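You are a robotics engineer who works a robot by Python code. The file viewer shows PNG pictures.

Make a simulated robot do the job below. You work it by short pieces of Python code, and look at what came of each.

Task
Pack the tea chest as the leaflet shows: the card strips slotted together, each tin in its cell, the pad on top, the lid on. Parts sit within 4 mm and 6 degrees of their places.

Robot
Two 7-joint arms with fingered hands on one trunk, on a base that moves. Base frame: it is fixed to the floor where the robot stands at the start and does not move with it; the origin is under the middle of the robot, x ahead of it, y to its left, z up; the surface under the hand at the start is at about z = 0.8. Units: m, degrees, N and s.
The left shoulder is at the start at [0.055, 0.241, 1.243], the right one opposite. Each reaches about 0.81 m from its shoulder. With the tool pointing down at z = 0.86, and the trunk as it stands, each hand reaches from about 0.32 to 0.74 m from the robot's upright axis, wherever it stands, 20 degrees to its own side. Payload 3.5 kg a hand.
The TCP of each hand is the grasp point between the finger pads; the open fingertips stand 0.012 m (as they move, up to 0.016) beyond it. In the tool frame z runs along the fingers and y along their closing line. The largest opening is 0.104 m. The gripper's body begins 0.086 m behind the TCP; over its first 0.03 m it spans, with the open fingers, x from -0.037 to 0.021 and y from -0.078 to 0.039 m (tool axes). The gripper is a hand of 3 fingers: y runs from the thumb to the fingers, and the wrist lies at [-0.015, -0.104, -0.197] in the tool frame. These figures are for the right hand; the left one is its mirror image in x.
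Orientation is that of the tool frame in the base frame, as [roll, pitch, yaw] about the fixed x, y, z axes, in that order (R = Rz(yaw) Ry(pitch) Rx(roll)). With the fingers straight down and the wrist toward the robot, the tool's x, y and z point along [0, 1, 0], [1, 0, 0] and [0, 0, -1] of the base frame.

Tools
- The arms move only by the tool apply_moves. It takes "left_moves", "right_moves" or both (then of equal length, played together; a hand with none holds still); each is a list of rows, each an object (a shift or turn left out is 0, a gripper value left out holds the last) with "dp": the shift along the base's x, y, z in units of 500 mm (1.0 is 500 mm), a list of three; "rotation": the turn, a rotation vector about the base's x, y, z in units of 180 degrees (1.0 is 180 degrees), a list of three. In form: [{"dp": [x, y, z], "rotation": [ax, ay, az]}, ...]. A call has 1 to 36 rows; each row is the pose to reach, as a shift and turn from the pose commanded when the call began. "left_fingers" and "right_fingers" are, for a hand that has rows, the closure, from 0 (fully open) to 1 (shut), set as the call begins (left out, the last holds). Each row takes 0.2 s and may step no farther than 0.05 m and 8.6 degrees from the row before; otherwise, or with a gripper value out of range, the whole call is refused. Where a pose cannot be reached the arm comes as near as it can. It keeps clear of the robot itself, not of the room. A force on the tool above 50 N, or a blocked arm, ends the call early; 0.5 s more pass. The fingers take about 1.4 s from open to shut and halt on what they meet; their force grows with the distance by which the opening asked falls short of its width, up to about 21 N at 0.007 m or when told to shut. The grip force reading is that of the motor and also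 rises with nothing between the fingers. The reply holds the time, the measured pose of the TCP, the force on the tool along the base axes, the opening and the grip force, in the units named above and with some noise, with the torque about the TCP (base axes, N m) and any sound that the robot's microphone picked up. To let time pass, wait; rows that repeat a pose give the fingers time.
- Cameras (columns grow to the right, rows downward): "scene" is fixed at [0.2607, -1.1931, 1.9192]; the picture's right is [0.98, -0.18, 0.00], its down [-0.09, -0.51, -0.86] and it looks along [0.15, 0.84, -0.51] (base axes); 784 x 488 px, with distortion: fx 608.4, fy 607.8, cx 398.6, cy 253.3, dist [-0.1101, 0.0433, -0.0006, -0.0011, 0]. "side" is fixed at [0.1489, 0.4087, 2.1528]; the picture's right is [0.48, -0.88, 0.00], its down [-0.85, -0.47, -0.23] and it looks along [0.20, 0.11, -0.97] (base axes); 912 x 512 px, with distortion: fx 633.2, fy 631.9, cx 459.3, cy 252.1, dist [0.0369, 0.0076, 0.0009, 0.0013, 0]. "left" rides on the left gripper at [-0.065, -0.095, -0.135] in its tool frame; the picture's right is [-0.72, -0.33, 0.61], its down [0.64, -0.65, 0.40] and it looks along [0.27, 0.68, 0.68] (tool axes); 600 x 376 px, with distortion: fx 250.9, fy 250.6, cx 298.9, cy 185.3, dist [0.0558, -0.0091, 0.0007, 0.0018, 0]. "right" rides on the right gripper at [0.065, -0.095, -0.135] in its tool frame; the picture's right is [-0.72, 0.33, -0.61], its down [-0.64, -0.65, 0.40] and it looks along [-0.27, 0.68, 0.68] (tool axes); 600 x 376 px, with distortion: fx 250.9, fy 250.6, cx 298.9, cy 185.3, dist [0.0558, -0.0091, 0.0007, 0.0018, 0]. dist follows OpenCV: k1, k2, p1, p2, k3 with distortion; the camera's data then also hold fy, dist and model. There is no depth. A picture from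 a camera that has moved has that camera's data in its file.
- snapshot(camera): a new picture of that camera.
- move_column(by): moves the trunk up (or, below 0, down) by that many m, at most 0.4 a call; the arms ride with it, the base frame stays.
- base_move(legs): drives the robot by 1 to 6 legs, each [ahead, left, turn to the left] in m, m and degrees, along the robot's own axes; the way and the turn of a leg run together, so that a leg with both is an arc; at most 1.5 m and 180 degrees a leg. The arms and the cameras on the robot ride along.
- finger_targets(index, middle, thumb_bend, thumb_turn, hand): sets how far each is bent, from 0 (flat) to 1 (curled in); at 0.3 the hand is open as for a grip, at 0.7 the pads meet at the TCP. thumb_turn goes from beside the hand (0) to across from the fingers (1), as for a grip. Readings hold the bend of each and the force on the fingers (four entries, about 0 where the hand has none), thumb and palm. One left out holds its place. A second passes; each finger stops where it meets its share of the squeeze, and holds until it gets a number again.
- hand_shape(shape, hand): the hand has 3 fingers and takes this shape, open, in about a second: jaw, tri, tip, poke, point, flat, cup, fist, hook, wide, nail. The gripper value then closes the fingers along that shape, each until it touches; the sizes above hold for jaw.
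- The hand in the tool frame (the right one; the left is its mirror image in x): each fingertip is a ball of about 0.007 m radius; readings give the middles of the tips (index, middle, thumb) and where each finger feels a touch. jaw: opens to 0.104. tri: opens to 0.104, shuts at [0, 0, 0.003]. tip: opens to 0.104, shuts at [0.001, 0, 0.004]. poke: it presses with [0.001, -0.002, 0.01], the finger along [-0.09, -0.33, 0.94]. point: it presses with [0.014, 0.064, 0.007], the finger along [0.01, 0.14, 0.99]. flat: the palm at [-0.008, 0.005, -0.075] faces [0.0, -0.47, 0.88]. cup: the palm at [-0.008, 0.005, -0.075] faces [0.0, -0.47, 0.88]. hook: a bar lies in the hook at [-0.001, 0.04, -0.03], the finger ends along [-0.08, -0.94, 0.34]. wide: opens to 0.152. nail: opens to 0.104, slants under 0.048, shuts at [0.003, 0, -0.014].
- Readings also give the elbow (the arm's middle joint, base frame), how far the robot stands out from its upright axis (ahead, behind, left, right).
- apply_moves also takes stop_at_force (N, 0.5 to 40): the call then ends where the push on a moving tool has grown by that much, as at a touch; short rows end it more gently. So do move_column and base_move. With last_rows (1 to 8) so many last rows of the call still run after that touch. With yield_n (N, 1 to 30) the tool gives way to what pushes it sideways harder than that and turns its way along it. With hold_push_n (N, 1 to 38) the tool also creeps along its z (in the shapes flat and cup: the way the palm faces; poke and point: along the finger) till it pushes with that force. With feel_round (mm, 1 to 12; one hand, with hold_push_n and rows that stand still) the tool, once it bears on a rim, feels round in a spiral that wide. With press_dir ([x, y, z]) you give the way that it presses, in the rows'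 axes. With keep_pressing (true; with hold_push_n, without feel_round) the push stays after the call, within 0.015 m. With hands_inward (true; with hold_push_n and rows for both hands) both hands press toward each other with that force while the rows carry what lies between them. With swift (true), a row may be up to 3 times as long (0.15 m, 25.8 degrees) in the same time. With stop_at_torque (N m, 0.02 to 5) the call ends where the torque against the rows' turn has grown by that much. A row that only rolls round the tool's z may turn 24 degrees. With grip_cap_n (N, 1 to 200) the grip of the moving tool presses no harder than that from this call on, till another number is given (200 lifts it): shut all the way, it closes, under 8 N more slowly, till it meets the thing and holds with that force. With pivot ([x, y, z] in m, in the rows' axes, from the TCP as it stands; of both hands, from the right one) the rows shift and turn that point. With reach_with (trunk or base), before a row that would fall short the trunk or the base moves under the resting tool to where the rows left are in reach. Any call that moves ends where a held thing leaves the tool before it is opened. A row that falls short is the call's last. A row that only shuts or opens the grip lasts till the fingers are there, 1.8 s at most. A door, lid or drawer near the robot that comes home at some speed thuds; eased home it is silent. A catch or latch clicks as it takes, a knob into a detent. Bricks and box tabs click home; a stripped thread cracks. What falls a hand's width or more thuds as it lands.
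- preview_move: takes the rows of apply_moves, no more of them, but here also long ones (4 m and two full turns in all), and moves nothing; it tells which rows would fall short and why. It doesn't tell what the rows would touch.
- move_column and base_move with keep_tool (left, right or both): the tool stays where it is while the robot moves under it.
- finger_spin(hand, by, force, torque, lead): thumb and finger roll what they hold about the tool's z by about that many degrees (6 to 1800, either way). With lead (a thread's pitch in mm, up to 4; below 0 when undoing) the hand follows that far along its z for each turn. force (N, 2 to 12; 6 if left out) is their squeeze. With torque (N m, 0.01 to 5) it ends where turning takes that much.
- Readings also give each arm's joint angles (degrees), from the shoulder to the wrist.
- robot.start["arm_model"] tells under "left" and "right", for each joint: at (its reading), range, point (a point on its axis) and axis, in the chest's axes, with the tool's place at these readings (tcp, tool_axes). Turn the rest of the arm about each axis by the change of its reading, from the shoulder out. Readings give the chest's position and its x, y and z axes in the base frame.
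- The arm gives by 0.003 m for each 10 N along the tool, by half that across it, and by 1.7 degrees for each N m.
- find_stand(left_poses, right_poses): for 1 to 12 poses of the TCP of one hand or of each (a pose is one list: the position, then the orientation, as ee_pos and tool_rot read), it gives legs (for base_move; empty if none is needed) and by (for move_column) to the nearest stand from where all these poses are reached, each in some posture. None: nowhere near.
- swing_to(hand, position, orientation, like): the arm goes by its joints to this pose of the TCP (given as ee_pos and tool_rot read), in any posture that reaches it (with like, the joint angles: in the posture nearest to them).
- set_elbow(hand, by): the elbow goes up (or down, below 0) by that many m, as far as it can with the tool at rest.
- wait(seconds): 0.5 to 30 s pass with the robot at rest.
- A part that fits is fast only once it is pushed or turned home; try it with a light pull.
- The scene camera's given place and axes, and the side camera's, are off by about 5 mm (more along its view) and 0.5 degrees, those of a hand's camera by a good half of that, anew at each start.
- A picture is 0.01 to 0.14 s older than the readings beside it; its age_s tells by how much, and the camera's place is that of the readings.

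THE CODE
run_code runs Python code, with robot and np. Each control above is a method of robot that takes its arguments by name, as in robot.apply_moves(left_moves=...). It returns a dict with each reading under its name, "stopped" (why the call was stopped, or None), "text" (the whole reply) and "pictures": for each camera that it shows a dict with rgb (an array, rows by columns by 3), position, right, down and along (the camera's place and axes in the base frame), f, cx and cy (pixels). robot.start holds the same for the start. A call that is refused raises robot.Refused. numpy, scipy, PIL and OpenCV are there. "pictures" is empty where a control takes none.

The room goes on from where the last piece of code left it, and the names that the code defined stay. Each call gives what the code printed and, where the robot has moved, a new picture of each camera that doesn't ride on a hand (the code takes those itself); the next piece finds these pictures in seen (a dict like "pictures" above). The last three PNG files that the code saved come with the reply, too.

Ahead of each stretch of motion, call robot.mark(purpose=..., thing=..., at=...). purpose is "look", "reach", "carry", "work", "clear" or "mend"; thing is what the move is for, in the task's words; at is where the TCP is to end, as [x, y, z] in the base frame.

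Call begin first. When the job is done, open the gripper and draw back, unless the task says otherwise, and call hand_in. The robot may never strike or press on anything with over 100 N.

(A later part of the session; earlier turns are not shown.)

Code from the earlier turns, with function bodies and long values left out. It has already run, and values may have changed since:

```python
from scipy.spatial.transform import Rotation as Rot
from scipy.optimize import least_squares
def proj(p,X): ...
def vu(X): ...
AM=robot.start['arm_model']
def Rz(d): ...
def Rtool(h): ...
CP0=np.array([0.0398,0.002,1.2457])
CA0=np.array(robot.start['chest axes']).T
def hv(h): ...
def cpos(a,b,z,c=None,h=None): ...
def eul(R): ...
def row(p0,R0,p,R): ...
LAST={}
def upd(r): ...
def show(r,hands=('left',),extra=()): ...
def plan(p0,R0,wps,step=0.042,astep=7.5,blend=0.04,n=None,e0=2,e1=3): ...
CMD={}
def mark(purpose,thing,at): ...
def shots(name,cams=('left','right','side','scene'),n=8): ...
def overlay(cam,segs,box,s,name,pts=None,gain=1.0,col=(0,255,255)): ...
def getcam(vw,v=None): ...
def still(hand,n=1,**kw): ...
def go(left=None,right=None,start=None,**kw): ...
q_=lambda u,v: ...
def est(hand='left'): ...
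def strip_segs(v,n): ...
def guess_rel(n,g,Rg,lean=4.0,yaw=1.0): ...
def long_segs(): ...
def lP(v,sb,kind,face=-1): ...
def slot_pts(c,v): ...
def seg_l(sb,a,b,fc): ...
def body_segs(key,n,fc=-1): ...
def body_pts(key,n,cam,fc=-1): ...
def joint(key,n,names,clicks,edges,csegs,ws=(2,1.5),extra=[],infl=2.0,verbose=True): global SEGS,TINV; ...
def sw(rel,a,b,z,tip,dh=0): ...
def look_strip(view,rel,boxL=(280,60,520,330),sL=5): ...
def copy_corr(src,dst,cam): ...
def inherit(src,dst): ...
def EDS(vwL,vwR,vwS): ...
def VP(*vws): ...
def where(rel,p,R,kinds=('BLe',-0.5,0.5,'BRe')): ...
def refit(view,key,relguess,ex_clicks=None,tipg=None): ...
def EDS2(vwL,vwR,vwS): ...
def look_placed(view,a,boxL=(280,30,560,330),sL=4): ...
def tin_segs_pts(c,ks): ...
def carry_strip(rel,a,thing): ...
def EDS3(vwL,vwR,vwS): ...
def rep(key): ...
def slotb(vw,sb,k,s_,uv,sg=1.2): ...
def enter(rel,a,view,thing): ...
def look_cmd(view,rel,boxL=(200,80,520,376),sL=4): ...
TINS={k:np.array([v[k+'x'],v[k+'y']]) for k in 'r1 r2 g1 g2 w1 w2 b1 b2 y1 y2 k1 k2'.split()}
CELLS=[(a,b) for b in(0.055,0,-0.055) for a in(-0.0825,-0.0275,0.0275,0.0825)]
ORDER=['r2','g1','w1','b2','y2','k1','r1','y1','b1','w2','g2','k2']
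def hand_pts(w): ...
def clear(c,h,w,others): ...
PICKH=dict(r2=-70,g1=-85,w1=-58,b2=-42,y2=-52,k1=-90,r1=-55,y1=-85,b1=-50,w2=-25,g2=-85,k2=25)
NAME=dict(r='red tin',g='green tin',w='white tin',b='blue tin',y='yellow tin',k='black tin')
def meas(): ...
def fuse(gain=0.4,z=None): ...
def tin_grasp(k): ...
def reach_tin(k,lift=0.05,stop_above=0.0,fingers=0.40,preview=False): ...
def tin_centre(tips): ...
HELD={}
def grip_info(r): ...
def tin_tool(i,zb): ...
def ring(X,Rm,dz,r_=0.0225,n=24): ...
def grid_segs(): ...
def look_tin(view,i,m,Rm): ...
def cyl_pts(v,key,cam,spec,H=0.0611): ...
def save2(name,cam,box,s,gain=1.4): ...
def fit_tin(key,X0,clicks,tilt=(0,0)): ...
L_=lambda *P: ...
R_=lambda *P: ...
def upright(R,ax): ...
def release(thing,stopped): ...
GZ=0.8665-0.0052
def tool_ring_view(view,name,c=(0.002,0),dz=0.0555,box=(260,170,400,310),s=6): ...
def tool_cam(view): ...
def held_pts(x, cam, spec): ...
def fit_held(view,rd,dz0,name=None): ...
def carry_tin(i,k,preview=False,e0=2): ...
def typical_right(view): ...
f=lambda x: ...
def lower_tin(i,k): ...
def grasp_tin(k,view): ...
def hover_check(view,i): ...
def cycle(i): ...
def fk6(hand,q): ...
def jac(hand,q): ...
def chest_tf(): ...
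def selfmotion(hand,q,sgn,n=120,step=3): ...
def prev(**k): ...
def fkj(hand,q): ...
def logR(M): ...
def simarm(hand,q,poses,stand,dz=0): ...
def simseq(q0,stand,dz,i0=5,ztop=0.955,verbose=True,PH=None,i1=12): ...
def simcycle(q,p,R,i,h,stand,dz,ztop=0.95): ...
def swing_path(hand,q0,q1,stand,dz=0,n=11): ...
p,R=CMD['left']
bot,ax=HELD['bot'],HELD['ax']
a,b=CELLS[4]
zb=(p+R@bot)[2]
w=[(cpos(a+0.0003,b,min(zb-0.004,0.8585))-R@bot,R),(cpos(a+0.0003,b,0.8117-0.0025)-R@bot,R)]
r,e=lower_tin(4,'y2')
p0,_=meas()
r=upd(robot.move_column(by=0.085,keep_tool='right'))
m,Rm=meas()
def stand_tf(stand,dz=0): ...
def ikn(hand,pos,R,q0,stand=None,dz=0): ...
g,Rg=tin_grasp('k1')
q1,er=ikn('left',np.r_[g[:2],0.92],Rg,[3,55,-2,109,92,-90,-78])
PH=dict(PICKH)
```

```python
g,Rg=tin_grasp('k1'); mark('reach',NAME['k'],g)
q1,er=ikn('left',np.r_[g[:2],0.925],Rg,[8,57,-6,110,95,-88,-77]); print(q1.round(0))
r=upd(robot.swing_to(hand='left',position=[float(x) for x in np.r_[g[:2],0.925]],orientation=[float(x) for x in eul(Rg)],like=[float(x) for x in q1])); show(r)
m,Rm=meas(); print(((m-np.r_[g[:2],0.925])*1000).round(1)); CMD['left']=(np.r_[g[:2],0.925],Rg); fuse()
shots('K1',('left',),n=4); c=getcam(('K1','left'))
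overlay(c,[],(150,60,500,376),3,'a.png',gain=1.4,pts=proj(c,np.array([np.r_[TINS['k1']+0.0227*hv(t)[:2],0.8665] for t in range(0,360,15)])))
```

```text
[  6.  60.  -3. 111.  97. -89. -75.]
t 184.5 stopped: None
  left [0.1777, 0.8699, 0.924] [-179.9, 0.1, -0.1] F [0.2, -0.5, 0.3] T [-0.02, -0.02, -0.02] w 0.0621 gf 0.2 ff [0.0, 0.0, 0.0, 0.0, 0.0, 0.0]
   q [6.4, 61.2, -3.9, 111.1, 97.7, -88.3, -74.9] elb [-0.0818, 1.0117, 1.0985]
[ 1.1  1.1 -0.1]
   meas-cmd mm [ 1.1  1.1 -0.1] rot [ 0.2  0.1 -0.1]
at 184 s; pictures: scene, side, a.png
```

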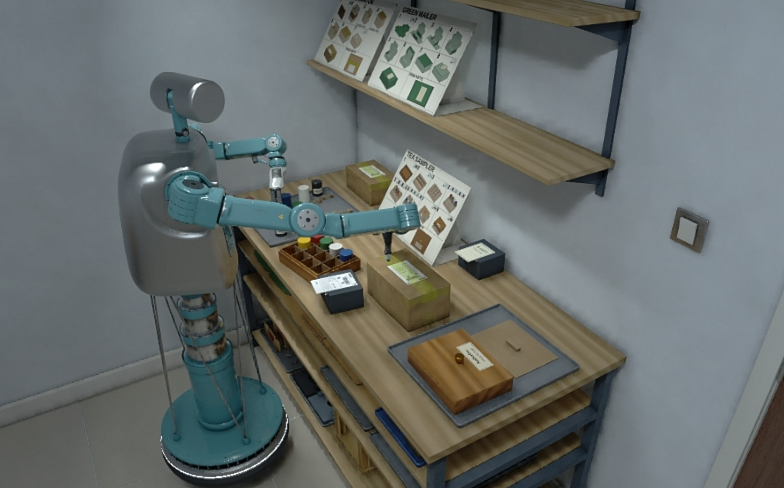

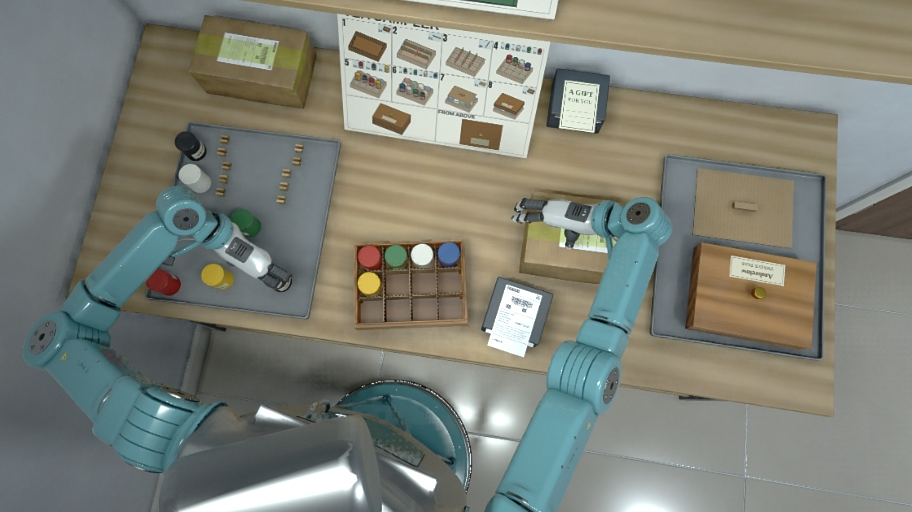

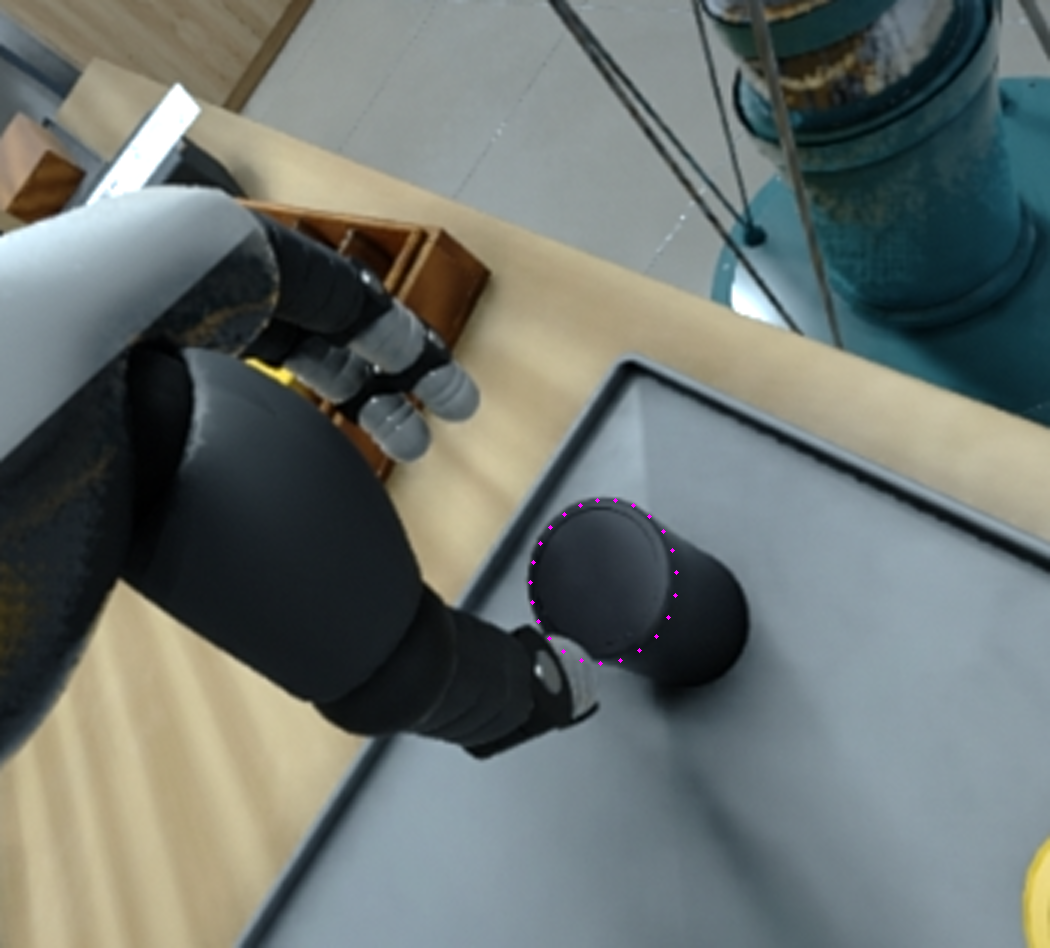

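```python
def close_tin(k,view,r):
    m,Rm=fuse(); g,_=tin_grasp(k); e=m-g
    print('   at tin t',r['time_s'],r['stopped'],'err mm',(e*1000).round(1),'ff',r['left_finger forces'],'q',r['left_joint angles'])
    assert not r['stopped'] and np.linalg.norm(e)<0.006 and max(r['left_finger forces'])<0.5
    r=still('left',1,left_fingers=0.67,grip_cap_n=9); print('   closed t',r['time_s'],'w',r['left_grip_width'],'gf',r['left_finger_force'])
    shots(view,('left',),n=4); dz=(m[2]+CMD['left'][0][2])/2-0.8054
    bot,ax,im=fit_held(view,r,dz-0.001,'c.png'); HELD.update(c=bot[:2],dz=(dz+bot[2])/2); assert r['left_finger forces'][4]>4; return r
def carry_w(i,p,via=None,zt=0.952):
    ph,Rh=tin_tool(i,0.8655)
    return [(np.r_[p[:2],0.905],None),(np.r_[p[:2],zt],None)]+(via or [])+[(np.r_[ph[:2],zt+0.006],Rh),(ph,Rh)]
def prev_long(hand,start,w):
    rows=[row(*start,p,R) for p,R in fillR(start,w)]
    return robot.preview_move(**{hand+'_moves':rows})['text'].split('\n')[0]
def fillR(start,w):
    R=start[1]; o=[]
    for p,R_ in w:
        R=R if R_ is None else R_; o.append((np.array(p),R))
    return o
def carry2(i,k,via=None):
    p,R=CMD['left']; w=carry_w(i,p,via); pe,Rh=tin_tool(i,0.8117-0.003)
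    t=prev_long('left',(p,R),w+[(pe,Rh)]); o=simarm('left',LAST['left_joint angles'],plan(p,R,w+[(pe,Rh)],blend=0.03),None)
    print('   preview:',t,'| sim q end',o[-1][0].round(0),'maxq2',max(x[0][1] for x in o).round(0)); assert 'every row' in t and o[-1][0][1]<70
    mark('carry',NAME[k[0]],tin_tool(i,0.8117)[0])
    r=go(left=w,start={'left':(p,R)},pk=dict(blend=0.03,e0=2)); print('   carried',r['stopped']); return hover_check(f'H{i}',i)
r=go(left=[(g,Rg)],start={'left':CMD['left']},pk=dict(step=0.02))
close_tin('k1','G5',r)
carry2(5,'k1')
```

```text
meas-cmd mm [ 0.7  0.4 -0.7] rot [ 0.   0.1 -0.1]
   at tin t 185.9 None err mm [ 0.7  0.4 -0.7] ff [0.0, 0.0, 0.0, 0.1, 0.0, 0.0] q [4.6, 56.3, -8.9, 104.6, 91.6, -84.2, -82.1]
   closed t 187.2 w 0.0391 gf 9.4
   held: grip [ 2.1 -0.9] bottom [ 2.7 -1.1 54.9] tilt [ 0.6 -0.2] edges 44 rms 0.58 ff [5.0, 2.1, 0.1, 0.0, 7.3, 0.0]
   preview: every row is in reach | sim q end [ 41.  23. -43.  89.  75. -90. -70.] maxq2 62.0
   carried None
   meas-cmd mm [-0.3  1.4  1.7] rot [ 0.  -0.1  0.4]
   held: grip [ 2.  -0.9] bottom [ 2.8 -0.8 54.8] tilt [0.8 0.1] edges 46 rms 0.53 ff [5.1, 2.6, 0.1, 0.0, 7.7, 0.0]
   hover t 189.9 bottom - cell mm [-0.7  0.4 55.8] q [45.0, 24.2, -40.5, 96.1, 78.8, -95.2, -62.4]
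at 190 s; pictures: scene, side, c.png, a.png, b.png
```

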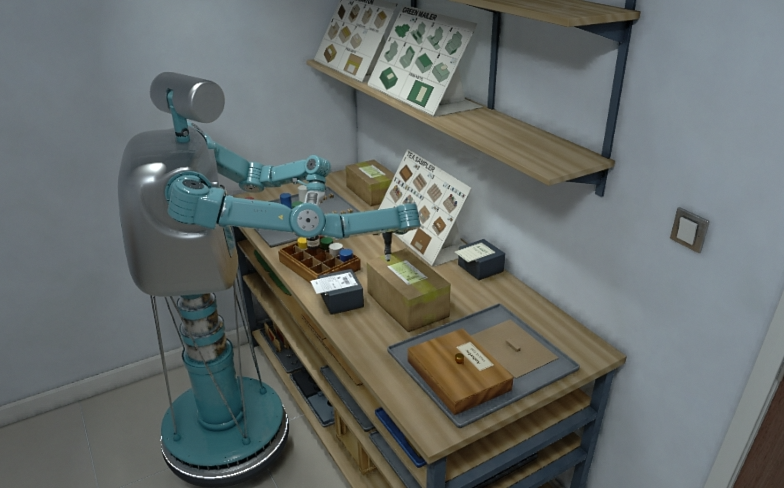

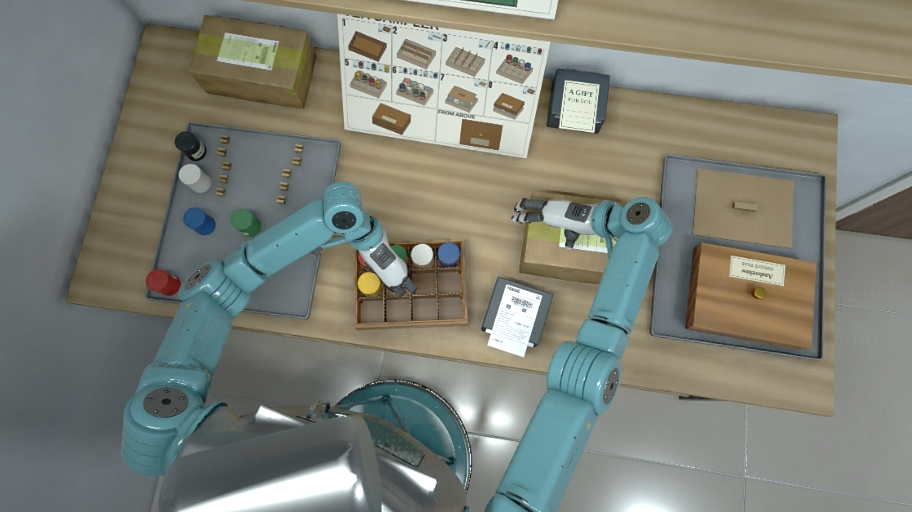

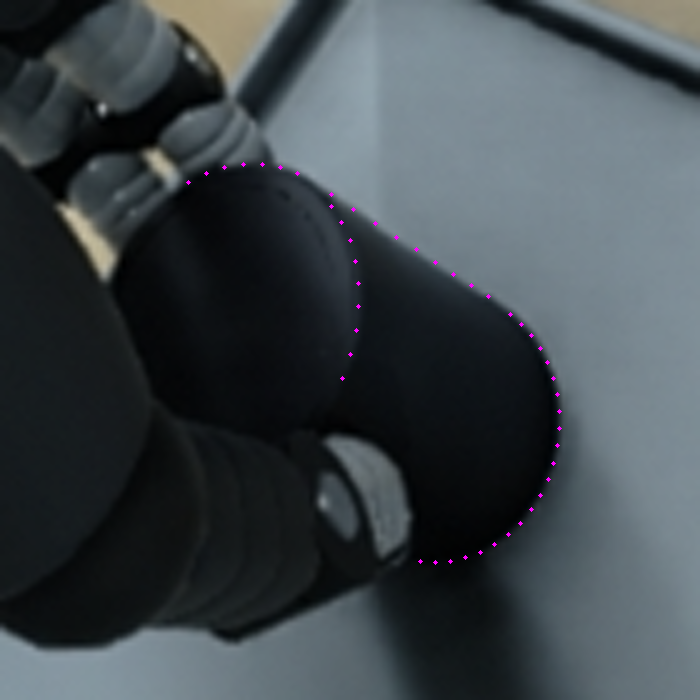

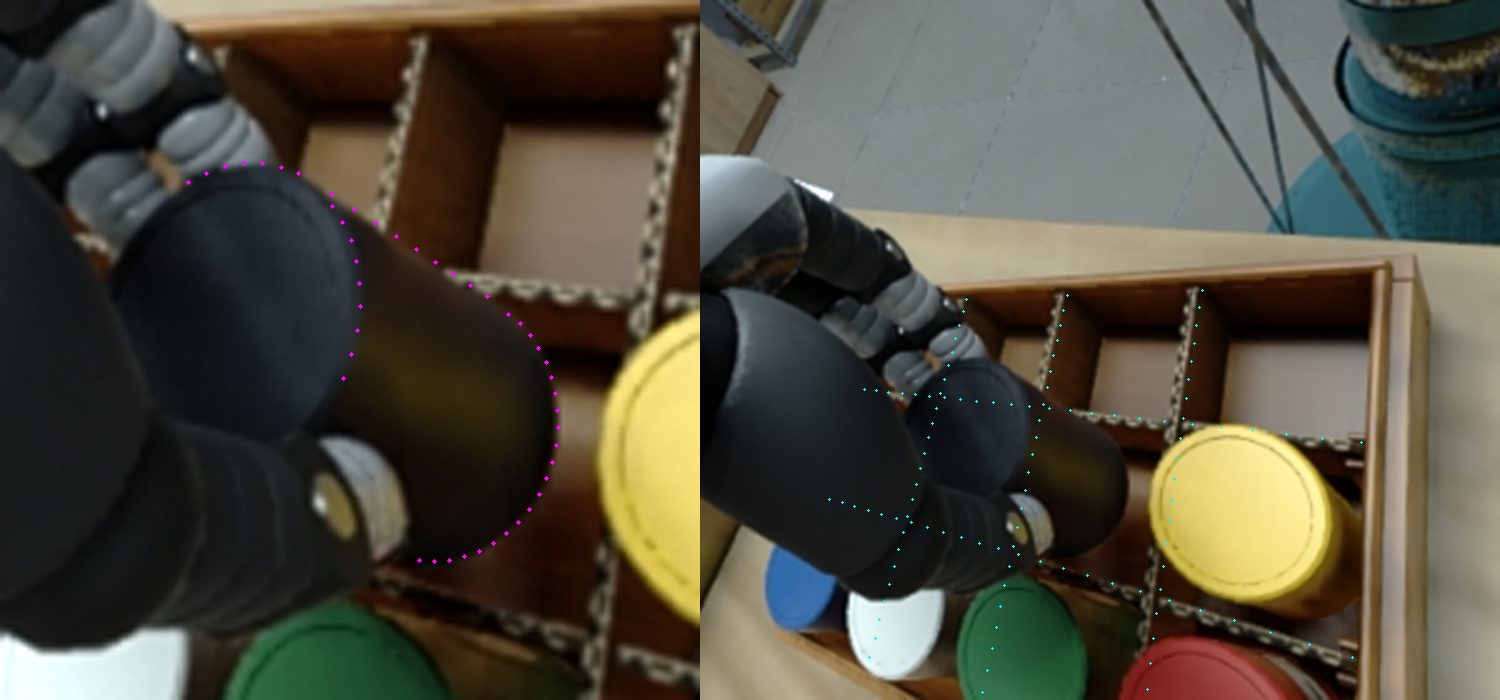

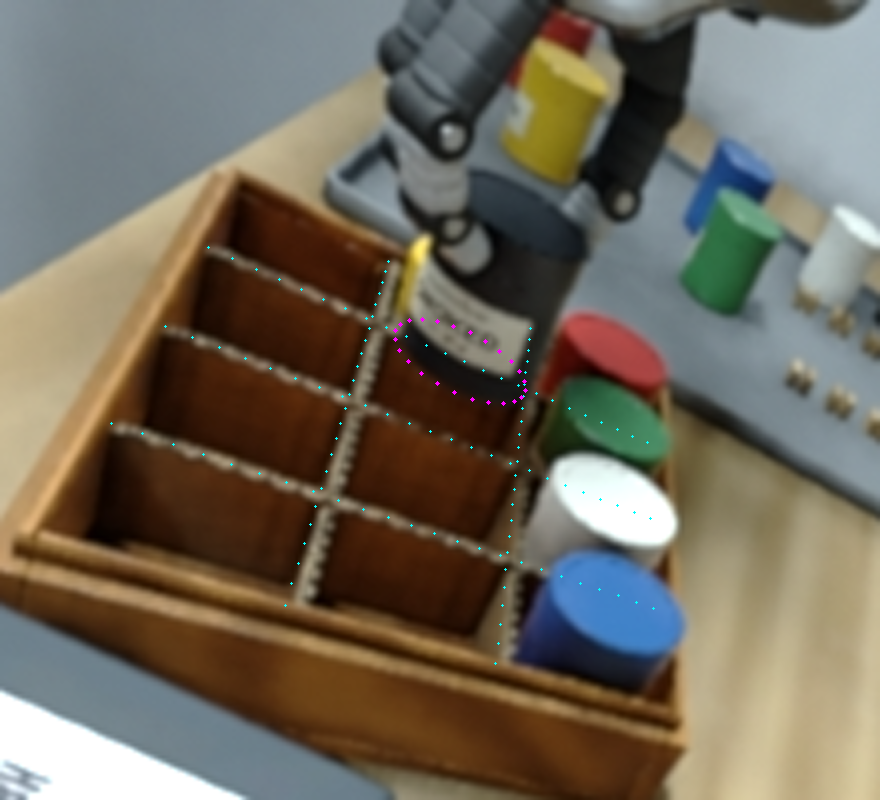

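```python
r,e=lower_tin(5,'k1'); assert abs(e[2])<3
release(NAME['k'],bool(r['stopped'])); print(LAST['left_joint angles'])
def paths(p,R,i,h,bow=0,bow2=None,zt=0.952):
    k=ORDER[i]; g,Rg=np.r_[TINS[k],GZ]-hv(h+90)*0.002,Rtool(h); ph,Rh=tin_tool(i,0.8655); pe,_=tin_tool(i,0.8087)
    bow2=bow if bow2 is None else bow2
    def mid(p0,R0,p1,R1,z,b):
        if not b: return []
        Rm=Rot.from_rotvec(Rot.from_matrix(R1@R0.T).as_rotvec()*0.5).as_matrix()@R0
        return [(np.r_[(p0[:2]+p1[:2])/2+hv(20.8)[:2]*b,z],Rm)]
    w1=[(np.r_[p[:2],p[2]+0.02],None),(np.r_[p[:2],0.918],None)]+mid(p,R,g,Rg,0.92,bow)+[(np.r_[g[:2],0.92],Rg),(g,Rg)]
    via=mid(g,Rg,ph,Rh,zt+0.003,bow2); w2=carry_w(i,g,via,zt)
    return w1,w2,via,(pe,Rh)
def evalc(i,h,bow=0,bow2=None,real=False,q=None,st=None):
    p,R=st or CMD['left']; w1,w2,via,e=paths(p,R,i,h,bow,bow2); rg=np.array(AM['left']['range'])
    o1=simarm('left',LAST['left_joint angles'] if q is None else q,plan(p,R,w1,blend=0.03),None); o2=simarm('left',o1[-1][0],plan(*w1[-1],w2+[e],blend=0.03),None); o=o1+o2
    Q=np.array([x[0] for x in o]); mg=np.minimum(Q-rg[:,0],rg[:,1]-Q).min(0)
    s=f"h {h} bow {bow},{bow2} pick {o1[-1][0].round(0)} end {o2[-1][0].round(0)} maxq2 {Q[:,1].max():.0f} mg {mg.min():.0f} j{mg.argmin()+1} u {max(vu(x[1])[1] for x in o):.2f} n {len(o1)},{len(o2)}"
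    if real: s+=' | '+prev_long('left',(p,R),w1+w2+[e])[:70]
    print(s)
for h in(-140,-125,-106,-90):
    for bow in(0,0.06): evalc(6,h,bow,real=True)
```

```text
lowered t 193.1 stopped True bottom-cell mm [ 0.1 -0.7  0. ] F [0.0, 0.4, 1.4] ff [5.2, 2.8, 0.0, 0.1, 8.0, 0.0]
   released; meas-cmd [-0.8 -0.2  2.2] F [-0.1, 0.3, 0.9] w 0.0609 t 194.5
[41.1, 23.4, -42.8, 90.3, 75.3, -89.7, -69.3]
h -140 bow 0,None pick [   3.   78.  -19.   80.   97. -101. -156.] end [ 46.  14. -46.  80.  72. -88. -70.] maxq2 99 mg 5 j6 u 1.02 n 16,20 | every row is in reach
h -140 bow 0.06,None pick [   6.   79.  -24.   80.   99.  -99. -156.] end [ 46.  14. -46.  80.  73. -88. -70.] maxq2 96 mg 0 j6 u 1.02 n 17,20 | every row is in reach
h -125 bow 0,None pick [  -5.   78.  -11.   77.  104.  -97. -147.] end [-66. 147.  47.  88. 154. -34. -93.] maxq2 147 mg 0 j1 u 1.02 n 16,20 | every row is in reach
h -125 bow 0.06,None pick [  -3.   79.  -15.   77.  106.  -96. -147.] end [-66. 147.  47.  88. 154. -34. -93.] maxq2 147 mg 0 j1 u 1.02 n 17,20 | every row is in reach
h -106 bow 0,None pick [ -19.   74.    7.   75.  107.  -95. -134.] end [-66. 147.  47.  88. 154. -34. -93.] maxq2 147 mg 0 j1 u 1.02 n 16,20 | every row is in reach
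h -106 bow 0.06,None pick [ -20.   75.    6.   75.  109.  -94. -135.] end [-66. 147.  47.  88. 154. -34. -93.] maxq2 147 mg 0 j1 u 1.02 n 17,20 | every row is in reach
h -90 bow 0,None pick [ -26.   67.   22.   76.  105.  -94. -122.] end [-66. 147.  47.  88. 154. -34. -93.] maxq2 147 mg 0 j1 u 1.02 n 16,20 | every row is in reach
h -90 bow 0.06,None pick [ -26.   67.   22.   76.  105.  -94. -122.] end [-66. 147.  47.  88. 154. -34. -93.] maxq2 147 mg 0 j1 u 1.02 n 17,20 | every row is in reach
at 194 s; pictures: scene, side
```

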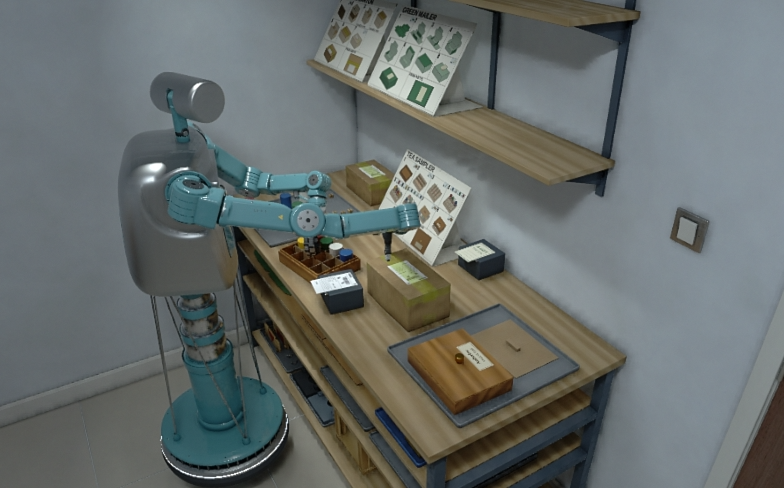

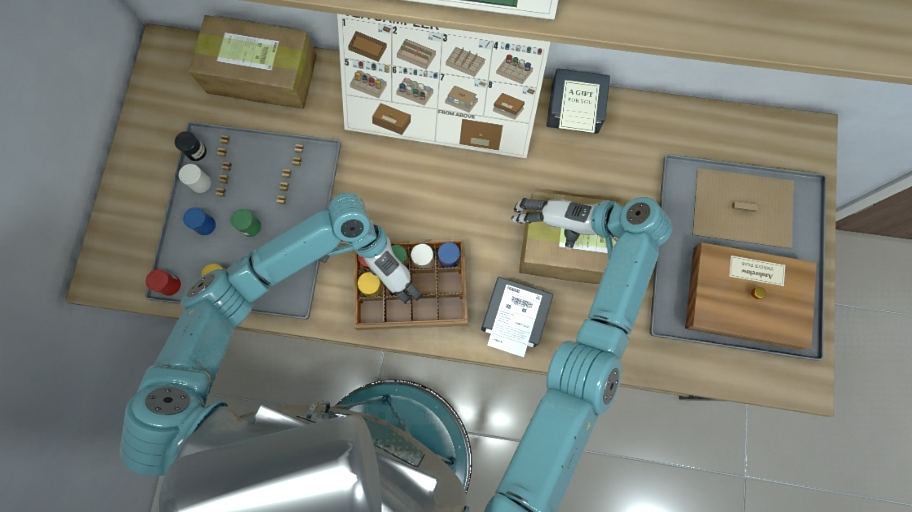

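```python
def prev_exact(hand,start,segs,tail=()):
    poses=[]; s=start
    for w in segs:
        pl=plan(*s,w,blend=0.03); poses+=pl; s=pl[-1]
    poses+=list(tail)
    if len(poses)>36:
        idx=np.unique(np.round(np.linspace(0,len(poses)-2,35)).astype(int)); poses=[poses[j] for j in idx]+[poses[-1]]
    return robot.preview_move(**{hand+'_moves':[row(*start,p,R) for p,R in poses]})['text'].split('\n')[0]
p,R=CMD['left']
for h in(-140,-130,-120,-106,-90,-70,-50):
    w1,w2,via,e=paths(p,R,6,h); print(h,prev_exact('left',(p,R),[w1,w2],[e])[:200])
```

```text
-140 every row is in reach
-130 every row is in reach
-120 every row is in reach
-106 every row is in reach
-90 every row is in reach
-70 every row is in reach
-50 every row is in reach
at 194 s; pictures: scene, side
```

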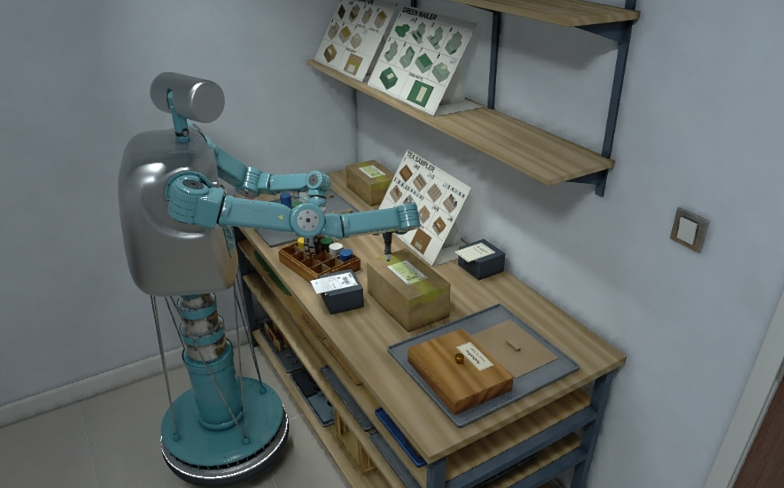

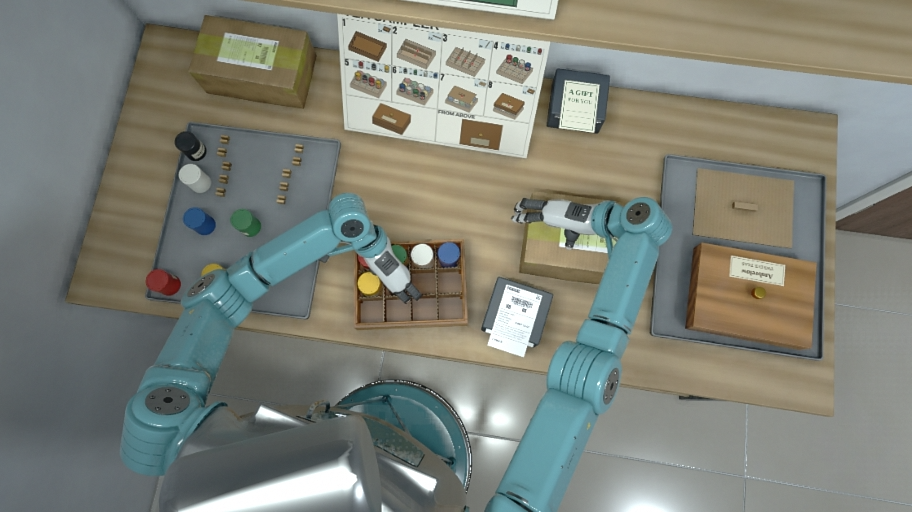

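```python
def reach2(i,h):
    k=ORDER[i]; PICKH[k]=h; p,R=CMD['left']; w1,w2,via,e=paths(p,R,i,h)
    t=prev_exact('left',(p,R),[w1,w2],[e]); assert 'every row' in t,t
    mark('reach',NAME[k[0]],w1[-1][0]); r=go(left=w1,start={'left':(p,R)},pk=dict(blend=0.03),left_fingers=0.41)
    return close_tin(k,f'G{i}',r)
def carry2(i,k,via=None):
    p,R=CMD['left']; w=carry_w(i,p,via); pe,Rh=tin_tool(i,0.8117-0.003)
    t=prev_exact('left',(p,R),[w],[(pe,Rh)]); o=simarm('left',LAST['left_joint angles'],plan(p,R,w+[(pe,Rh)],blend=0.03),None)
    print('   preview:',t,'| sim q end',o[-1][0].round(0),'maxq2',max(x[0][1] for x in o).round(0)); assert 'every row' in t
    mark('carry',NAME[k[0]],tin_tool(i,0.8117)[0])
    r=go(left=w,start={'left':(p,R)},pk=dict(blend=0.03,e0=2)); print('   carried',r['stopped']); return hover_check(f'H{i}',i)
reach2(6,-125)
p,R=CMD['left']; w=carry_w(6,p); pe,Rh=tin_tool(6,0.8087)
print(prev_exact('left',(p,R),[w],[(pe,Rh)]))
o=simarm('left',LAST['left_joint angles'],plan(p,R,w+[(pe,Rh)],blend=0.03),None); print(o[-1][0].round(0),max(x[0][1] for x in o))
```

```text
meas-cmd mm [0.8 1.4 1.5] rot [ 0.1 -0.1 -0.3]
   at tin t 198.1 None err mm [0.8 1.4 1.5] ff [0.1, 0.1, 0.1, 0.1, 0.1, 0.0] q [-3.9, 78.7, -12.7, 76.7, 104.4, -96.8, -147.4]
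   closed t 199.1 w 0.0406 gf 8.9
   held: grip [1.6 0.9] bottom [ 1.6  3.  56.8] tilt [0.1 2.1] edges 37 rms 1.02 ff [4.7, 2.8, 0.0, 0.0, 7.6, 0.0]
every row is in reach
[-66. 147.  46.  88. 154. -35. -93.] 147.0
at 199 s; pictures: scene, side, c.png
```

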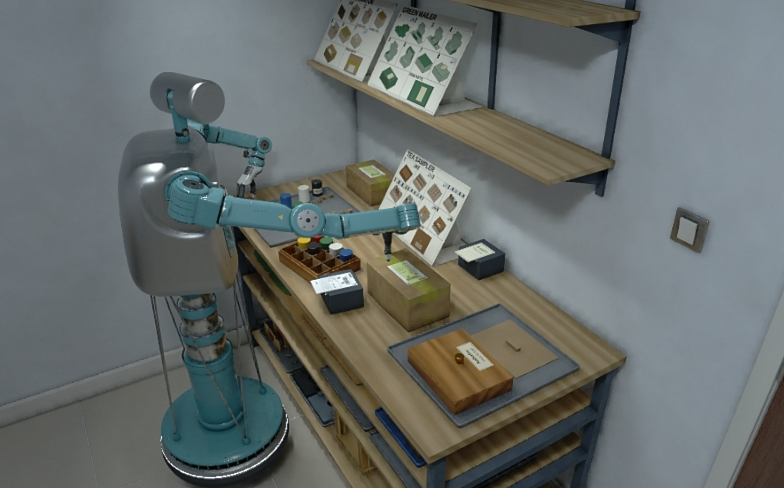

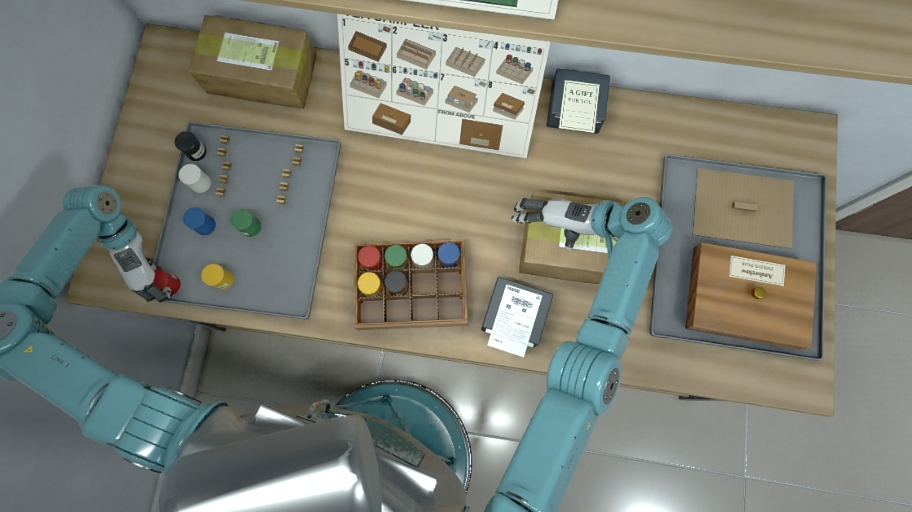

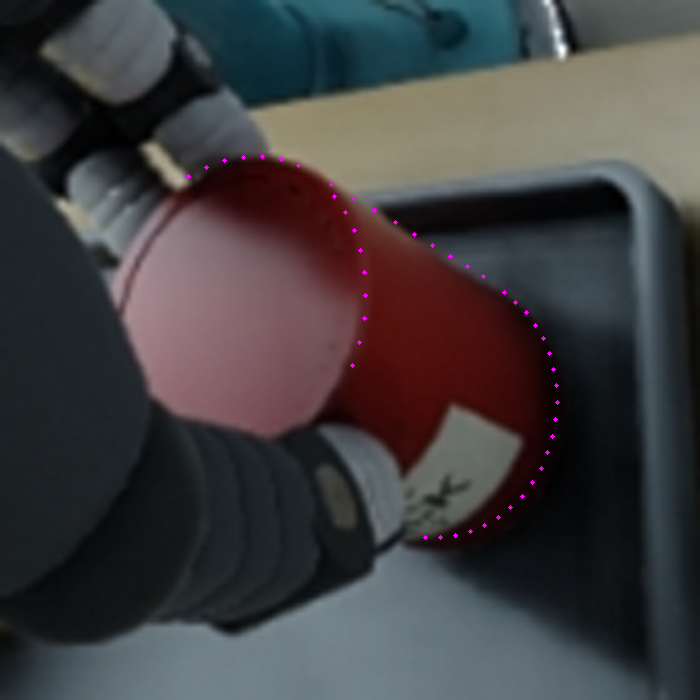

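```python
HELD['c']=np.array([0.002,0.0008]); HELD['dz']=0.0574
p,R=CMD['left']; ph,Rh=tin_tool(6,0.8655); pe,_=tin_tool(6,0.8087); rg=np.array(AM['left']['range'])
def tryw(w,tag):
    res=[]
    for dq in(0,3,-3):
        q=np.array(LAST['left_joint angles']); 
        if dq: q=selfmotion('left',q,np.sign(dq),n=1,step=abs(dq))[0][0]
        o=simarm('left',q,plan(p,R,w+[(pe,Rh)],blend=0.03),None); Q=np.array([x[0] for x in o]); mg=np.minimum(Q-rg[:,0],rg[:,1]-Q).min(0)
        res.append(f"q2 {Q[:,1].max():.0f} mg {mg.min():.0f}j{mg.argmin()+1} dq {np.abs(np.diff(Q,axis=0)).max():.0f}")
    print(tag,res,len(o))
for zt in(0.942,0.952):
  for h in(-125,-135,-145):
    for bow in(0,0.04):
        mid=np.r_[p[:2]+0.4*(ph[:2]-p[:2])+hv(20.8)[:2]*bow,zt]
        w=[(np.r_[p[:2],0.905],None),(np.r_[p[:2],zt],Rtool(h)),(mid,Rtool(h)),(np.r_[ph[:2],0.955],Rh),(ph,Rh)]
        tryw(w,(zt,h,bow))
```

```text
(0.942, -125, 0) ['q2 147 mg 0j1 dq 16', 'q2 147 mg 0j1 dq 15', 'q2 147 mg 0j1 dq 18'] 19
(0.942, -125, 0.04) ['q2 147 mg 0j1 dq 16', 'q2 147 mg 0j1 dq 16', 'q2 147 mg 0j1 dq 18'] 19
(0.942, -135, 0) ['q2 147 mg 0j1 dq 14', 'q2 147 mg 0j1 dq 14', 'q2 147 mg 0j1 dq 16'] 20
(0.942, -135, 0.04) ['q2 147 mg 0j1 dq 14', 'q2 147 mg 0j1 dq 16', 'q2 147 mg 0j1 dq 16'] 20
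(0.942, -145, 0) ['q2 147 mg 0j1 dq 13', 'q2 147 mg 0j1 dq 15', 'q2 147 mg 0j1 dq 15'] 21
(0.942, -145, 0.04) ['q2 147 mg 0j1 dq 13', 'q2 147 mg 0j1 dq 15', 'q2 147 mg 0j1 dq 15'] 21
(0.952, -125, 0) ['q2 147 mg 0j1 dq 17', 'q2 147 mg 0j1 dq 14', 'q2 147 mg 0j1 dq 18'] 19
(0.952, -125, 0.04) ['q2 147 mg 0j1 dq 16', 'q2 147 mg 0j1 dq 15', 'q2 147 mg 0j1 dq 18'] 20
(0.952, -135, 0) ['q2 147 mg 0j1 dq 15', 'q2 147 mg 0j1 dq 13', 'q2 147 mg 0j1 dq 17'] 20
(0.952, -135, 0.04) ['q2 147 mg 0j1 dq 15', 'q2 147 mg 0j1 dq 14', 'q2 147 mg 0j1 dq 17'] 20
(0.952, -145, 0) ['q2 147 mg 0j1 dq 14', 'q2 147 mg 0j1 dq 14', 'q2 147 mg 0j1 dq 16'] 21
(0.952, -145, 0.04) ['q2 147 mg 0j1 dq 14', 'q2 147 mg 0j1 dq 15', 'q2 147 mg 0j1 dq 16'] 21
at 199 s; pictures: none, as the robot has not moved
```

```python
w=carry_w(6,p)
for (q,e,er),(P,_) in zip(simarm('left',LAST['left_joint angles'],plan(p,R,w,blend=0.03),None),plan(p,R,w,blend=0.03)): print(vu(P).round(3),q.round(0),vu(e).round(3))
print('self'); 
for qq,e in selfmotion('left',LAST['left_joint angles'],-1,n=20)[::3]: print('     ',qq.round(0),vu(e).round(3))
for qq,e in selfmotion('left',LAST['left_joint angles'],1,n=20)[::3]: print('  up ',qq.round(0),vu(e).round(3))
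print({k:vu(np.r_[TINS[k],0])[:2].round(3) for k in ORDER[6:]})
```

```text
[0.435 0.985 0.878] [  -8.   83.  -11.   79.  108.  -95. -147.] [0.277 1.015 1.196]
[0.435 0.985 0.911] [ -17.   97.  -15.   82.  125.  -86. -151.] [0.298 1.011 1.264]
[0.436 0.974 0.948] [ -10.  106.  -24.   87.  132.  -84. -152.] [0.303 1.004 1.307]
[0.442 0.934 0.953] [ -11.  106.  -19.   94.  133.  -82. -143.] [0.306 1.002 1.309]
[0.448 0.894 0.953] [ -17.  105.  -11.   99.  132.  -79. -135.] [0.312 1.    1.304]
[0.453 0.853 0.953] [ -26.  106.    0.  103.  133.  -75. -128.] [0.326 0.993 1.304]
[0.459 0.813 0.954] [ -35.  111.    8.  106.  137.  -69. -123.] [0.348 0.979 1.313]
[0.465 0.772 0.954] [ -41.  116.   14.  108.  141.  -63. -119.] [0.372 0.96  1.321]
[0.471 0.732 0.955] [ -46.  122.   20.  109.  144.  -58. -115.] [0.395 0.937 1.328]
[0.476 0.691 0.955] [ -51.  128.   24.  109.  148.  -53. -112.] [0.416 0.912 1.332]
[0.482 0.651 0.956] [ -54.  134.   28.  108.  151.  -49. -108.] [0.435 0.884 1.334]
[0.488 0.61  0.956] [ -57.  139.   32.  107.  154.  -46. -105.] [0.451 0.855 1.334]
[0.494 0.57  0.957] [ -60.  145.   36.  104.  157.  -44. -102.] [0.465 0.824 1.333]
[0.499 0.529 0.957] [-64. 147.  43. 100. 153. -43. -94.] [0.473 0.812 1.317]
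[0.505 0.489 0.958] [-66. 147.  50.  95. 149. -44. -86.] [0.475 0.81  1.312]
[0.51  0.454 0.954] [-66. 147.  53.  92. 148. -43. -82.] [0.475 0.809 1.313]
[0.511 0.445 0.935] [-66. 147.  52.  91. 148. -41. -83.] [0.475 0.809 1.313]
[0.511 0.445 0.923] [-66. 147.  51.  90. 149. -40. -85.] [0.475 0.81  1.313]
self
      [  -5.   78.  -11.   77.  103.  -98. -147.] [0.275 1.011 1.173]
      [  -7.   75.   -4.   77.   99. -101. -146.] [0.269 1.008 1.159]
      [  -7.   71.    1.   77.   94. -105. -146.] [0.264 1.004 1.144]
      [  -6.   67.    6.   77.   89. -109. -146.] [0.26  0.999 1.127]
      [  -5.   63.   10.   77.   84. -114. -146.] [0.257 0.991 1.11 ]
      [  -4.   59.   14.   77.   79. -118. -147.] [0.256 0.983 1.094]
      [  -2.   55.   17.   77.   73. -122. -148.] [0.257 0.973 1.079]
  up  [  -3.   80.  -15.   77.  105.  -96. -148.] [0.278 1.011 1.181]
  up  [   1.   82.  -22.   77.  108.  -94. -148.] [0.282 1.012 1.19 ]
  up  [   6.   83.  -29.   77.  110.  -92. -149.] [0.286 1.012 1.196]
  up  [  12.   84.  -36.   77.  112.  -91. -149.] [0.288 1.012 1.2  ]
  up  [  17.   85.  -42.   77.  113.  -90. -150.] [0.29  1.012 1.204]
  up  [  23.   85.  -49.   77.  114.  -89. -150.] [0.292 1.012 1.207]
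  up  [  29.   86.  -56.   77.  114.  -89. -150.] [0.293 1.011 1.209]
{'r1': array([0.435, 0.983]), 'y1': array([0.463, 0.874]), 'b1': array([0.577, 0.94 ]), 'w2': array([0.671, 0.972]), 'g2': array([0.588, 0.842]), 'k2': array([0.742, 0.999])}
at 199 s; pictures: none, as the robot has not moved
```

```python
def carry_w(i,p,via=None,zt=0.952,zb=0.8655):
    ph,Rh=tin_tool(i,zb)
    return [(np.r_[p[:2],0.905],None),(np.r_[p[:2],zt],None)]+(via or [])+[(np.r_[ph[:2],zt+0.006],Rh),(ph,Rh)]
def carry2(i,k,via=None,zb=0.8655):
    p,R=CMD['left']; w=carry_w(i,p,via,zb=zb); pe,Rh=tin_tool(i,0.8117-0.003)
    t=prev_exact('left',(p,R),[w],[(pe,Rh)]); t2=prev_exact('left',(p,R),[w]); o=simarm('left',LAST['left_joint angles'],plan(p,R,w+[(pe,Rh)],blend=0.03),None)
    print('   preview:',t,'|',t2,'| sim q end',o[-1][0].round(0),'maxq2',max(x[0][1] for x in o).round(0)); assert 'every row' in t and 'every row' in t2
    mark('carry',NAME[k[0]],tin_tool(i,0.8117)[0])
    r=go(left=w,start={'left':(p,R)},pk=dict(blend=0.03,e0=2)); show(r); return hover_check(f'H{i}',i)
carry2(6,'r1',zb=0.879)
```

```text
preview: every row is in reach | every row is in reach | sim q end [-66. 147.  47.  88. 154. -34. -93.] maxq2 147.0
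t 204.0 stopped: None
  left [0.3199, 0.597, 0.9361] [-179.8, 0.3, -16.0] F [-1.0, -0.1, -0.4] T [-0.02, 0.02, -0.01] w 0.0399 gf 9.4 ff [4.7, 3.7, 0.1, 0.0, 8.1, 0.0]
   q [56.4, 19.8, -52.4, 86.8, 83.6, -88.2, -60.1] elb [0.1446, 0.8573, 1.0762]
  # left joints allow a turn about the tool's z of: [130.0, -130.0]
   meas-cmd mm [ 0.2 -0.4  0.1] rot [0.  0.2 0. ]
   held: grip [1.5 0.3] bottom [ 2.   0.1 57.9] tilt [ 0.4 -0.2] edges 47 rms 0.46 ff [4.7, 3.7, 0.1, 0.0, 8.1, 0.0]
   hover t 204.0 bottom - cell mm [ 0.1  0.3 66.8] q [56.4, 19.8, -52.4, 86.8, 83.6, -88.2, -60.1]
at 204 s; pictures: scene, side, a.png, b.png
```

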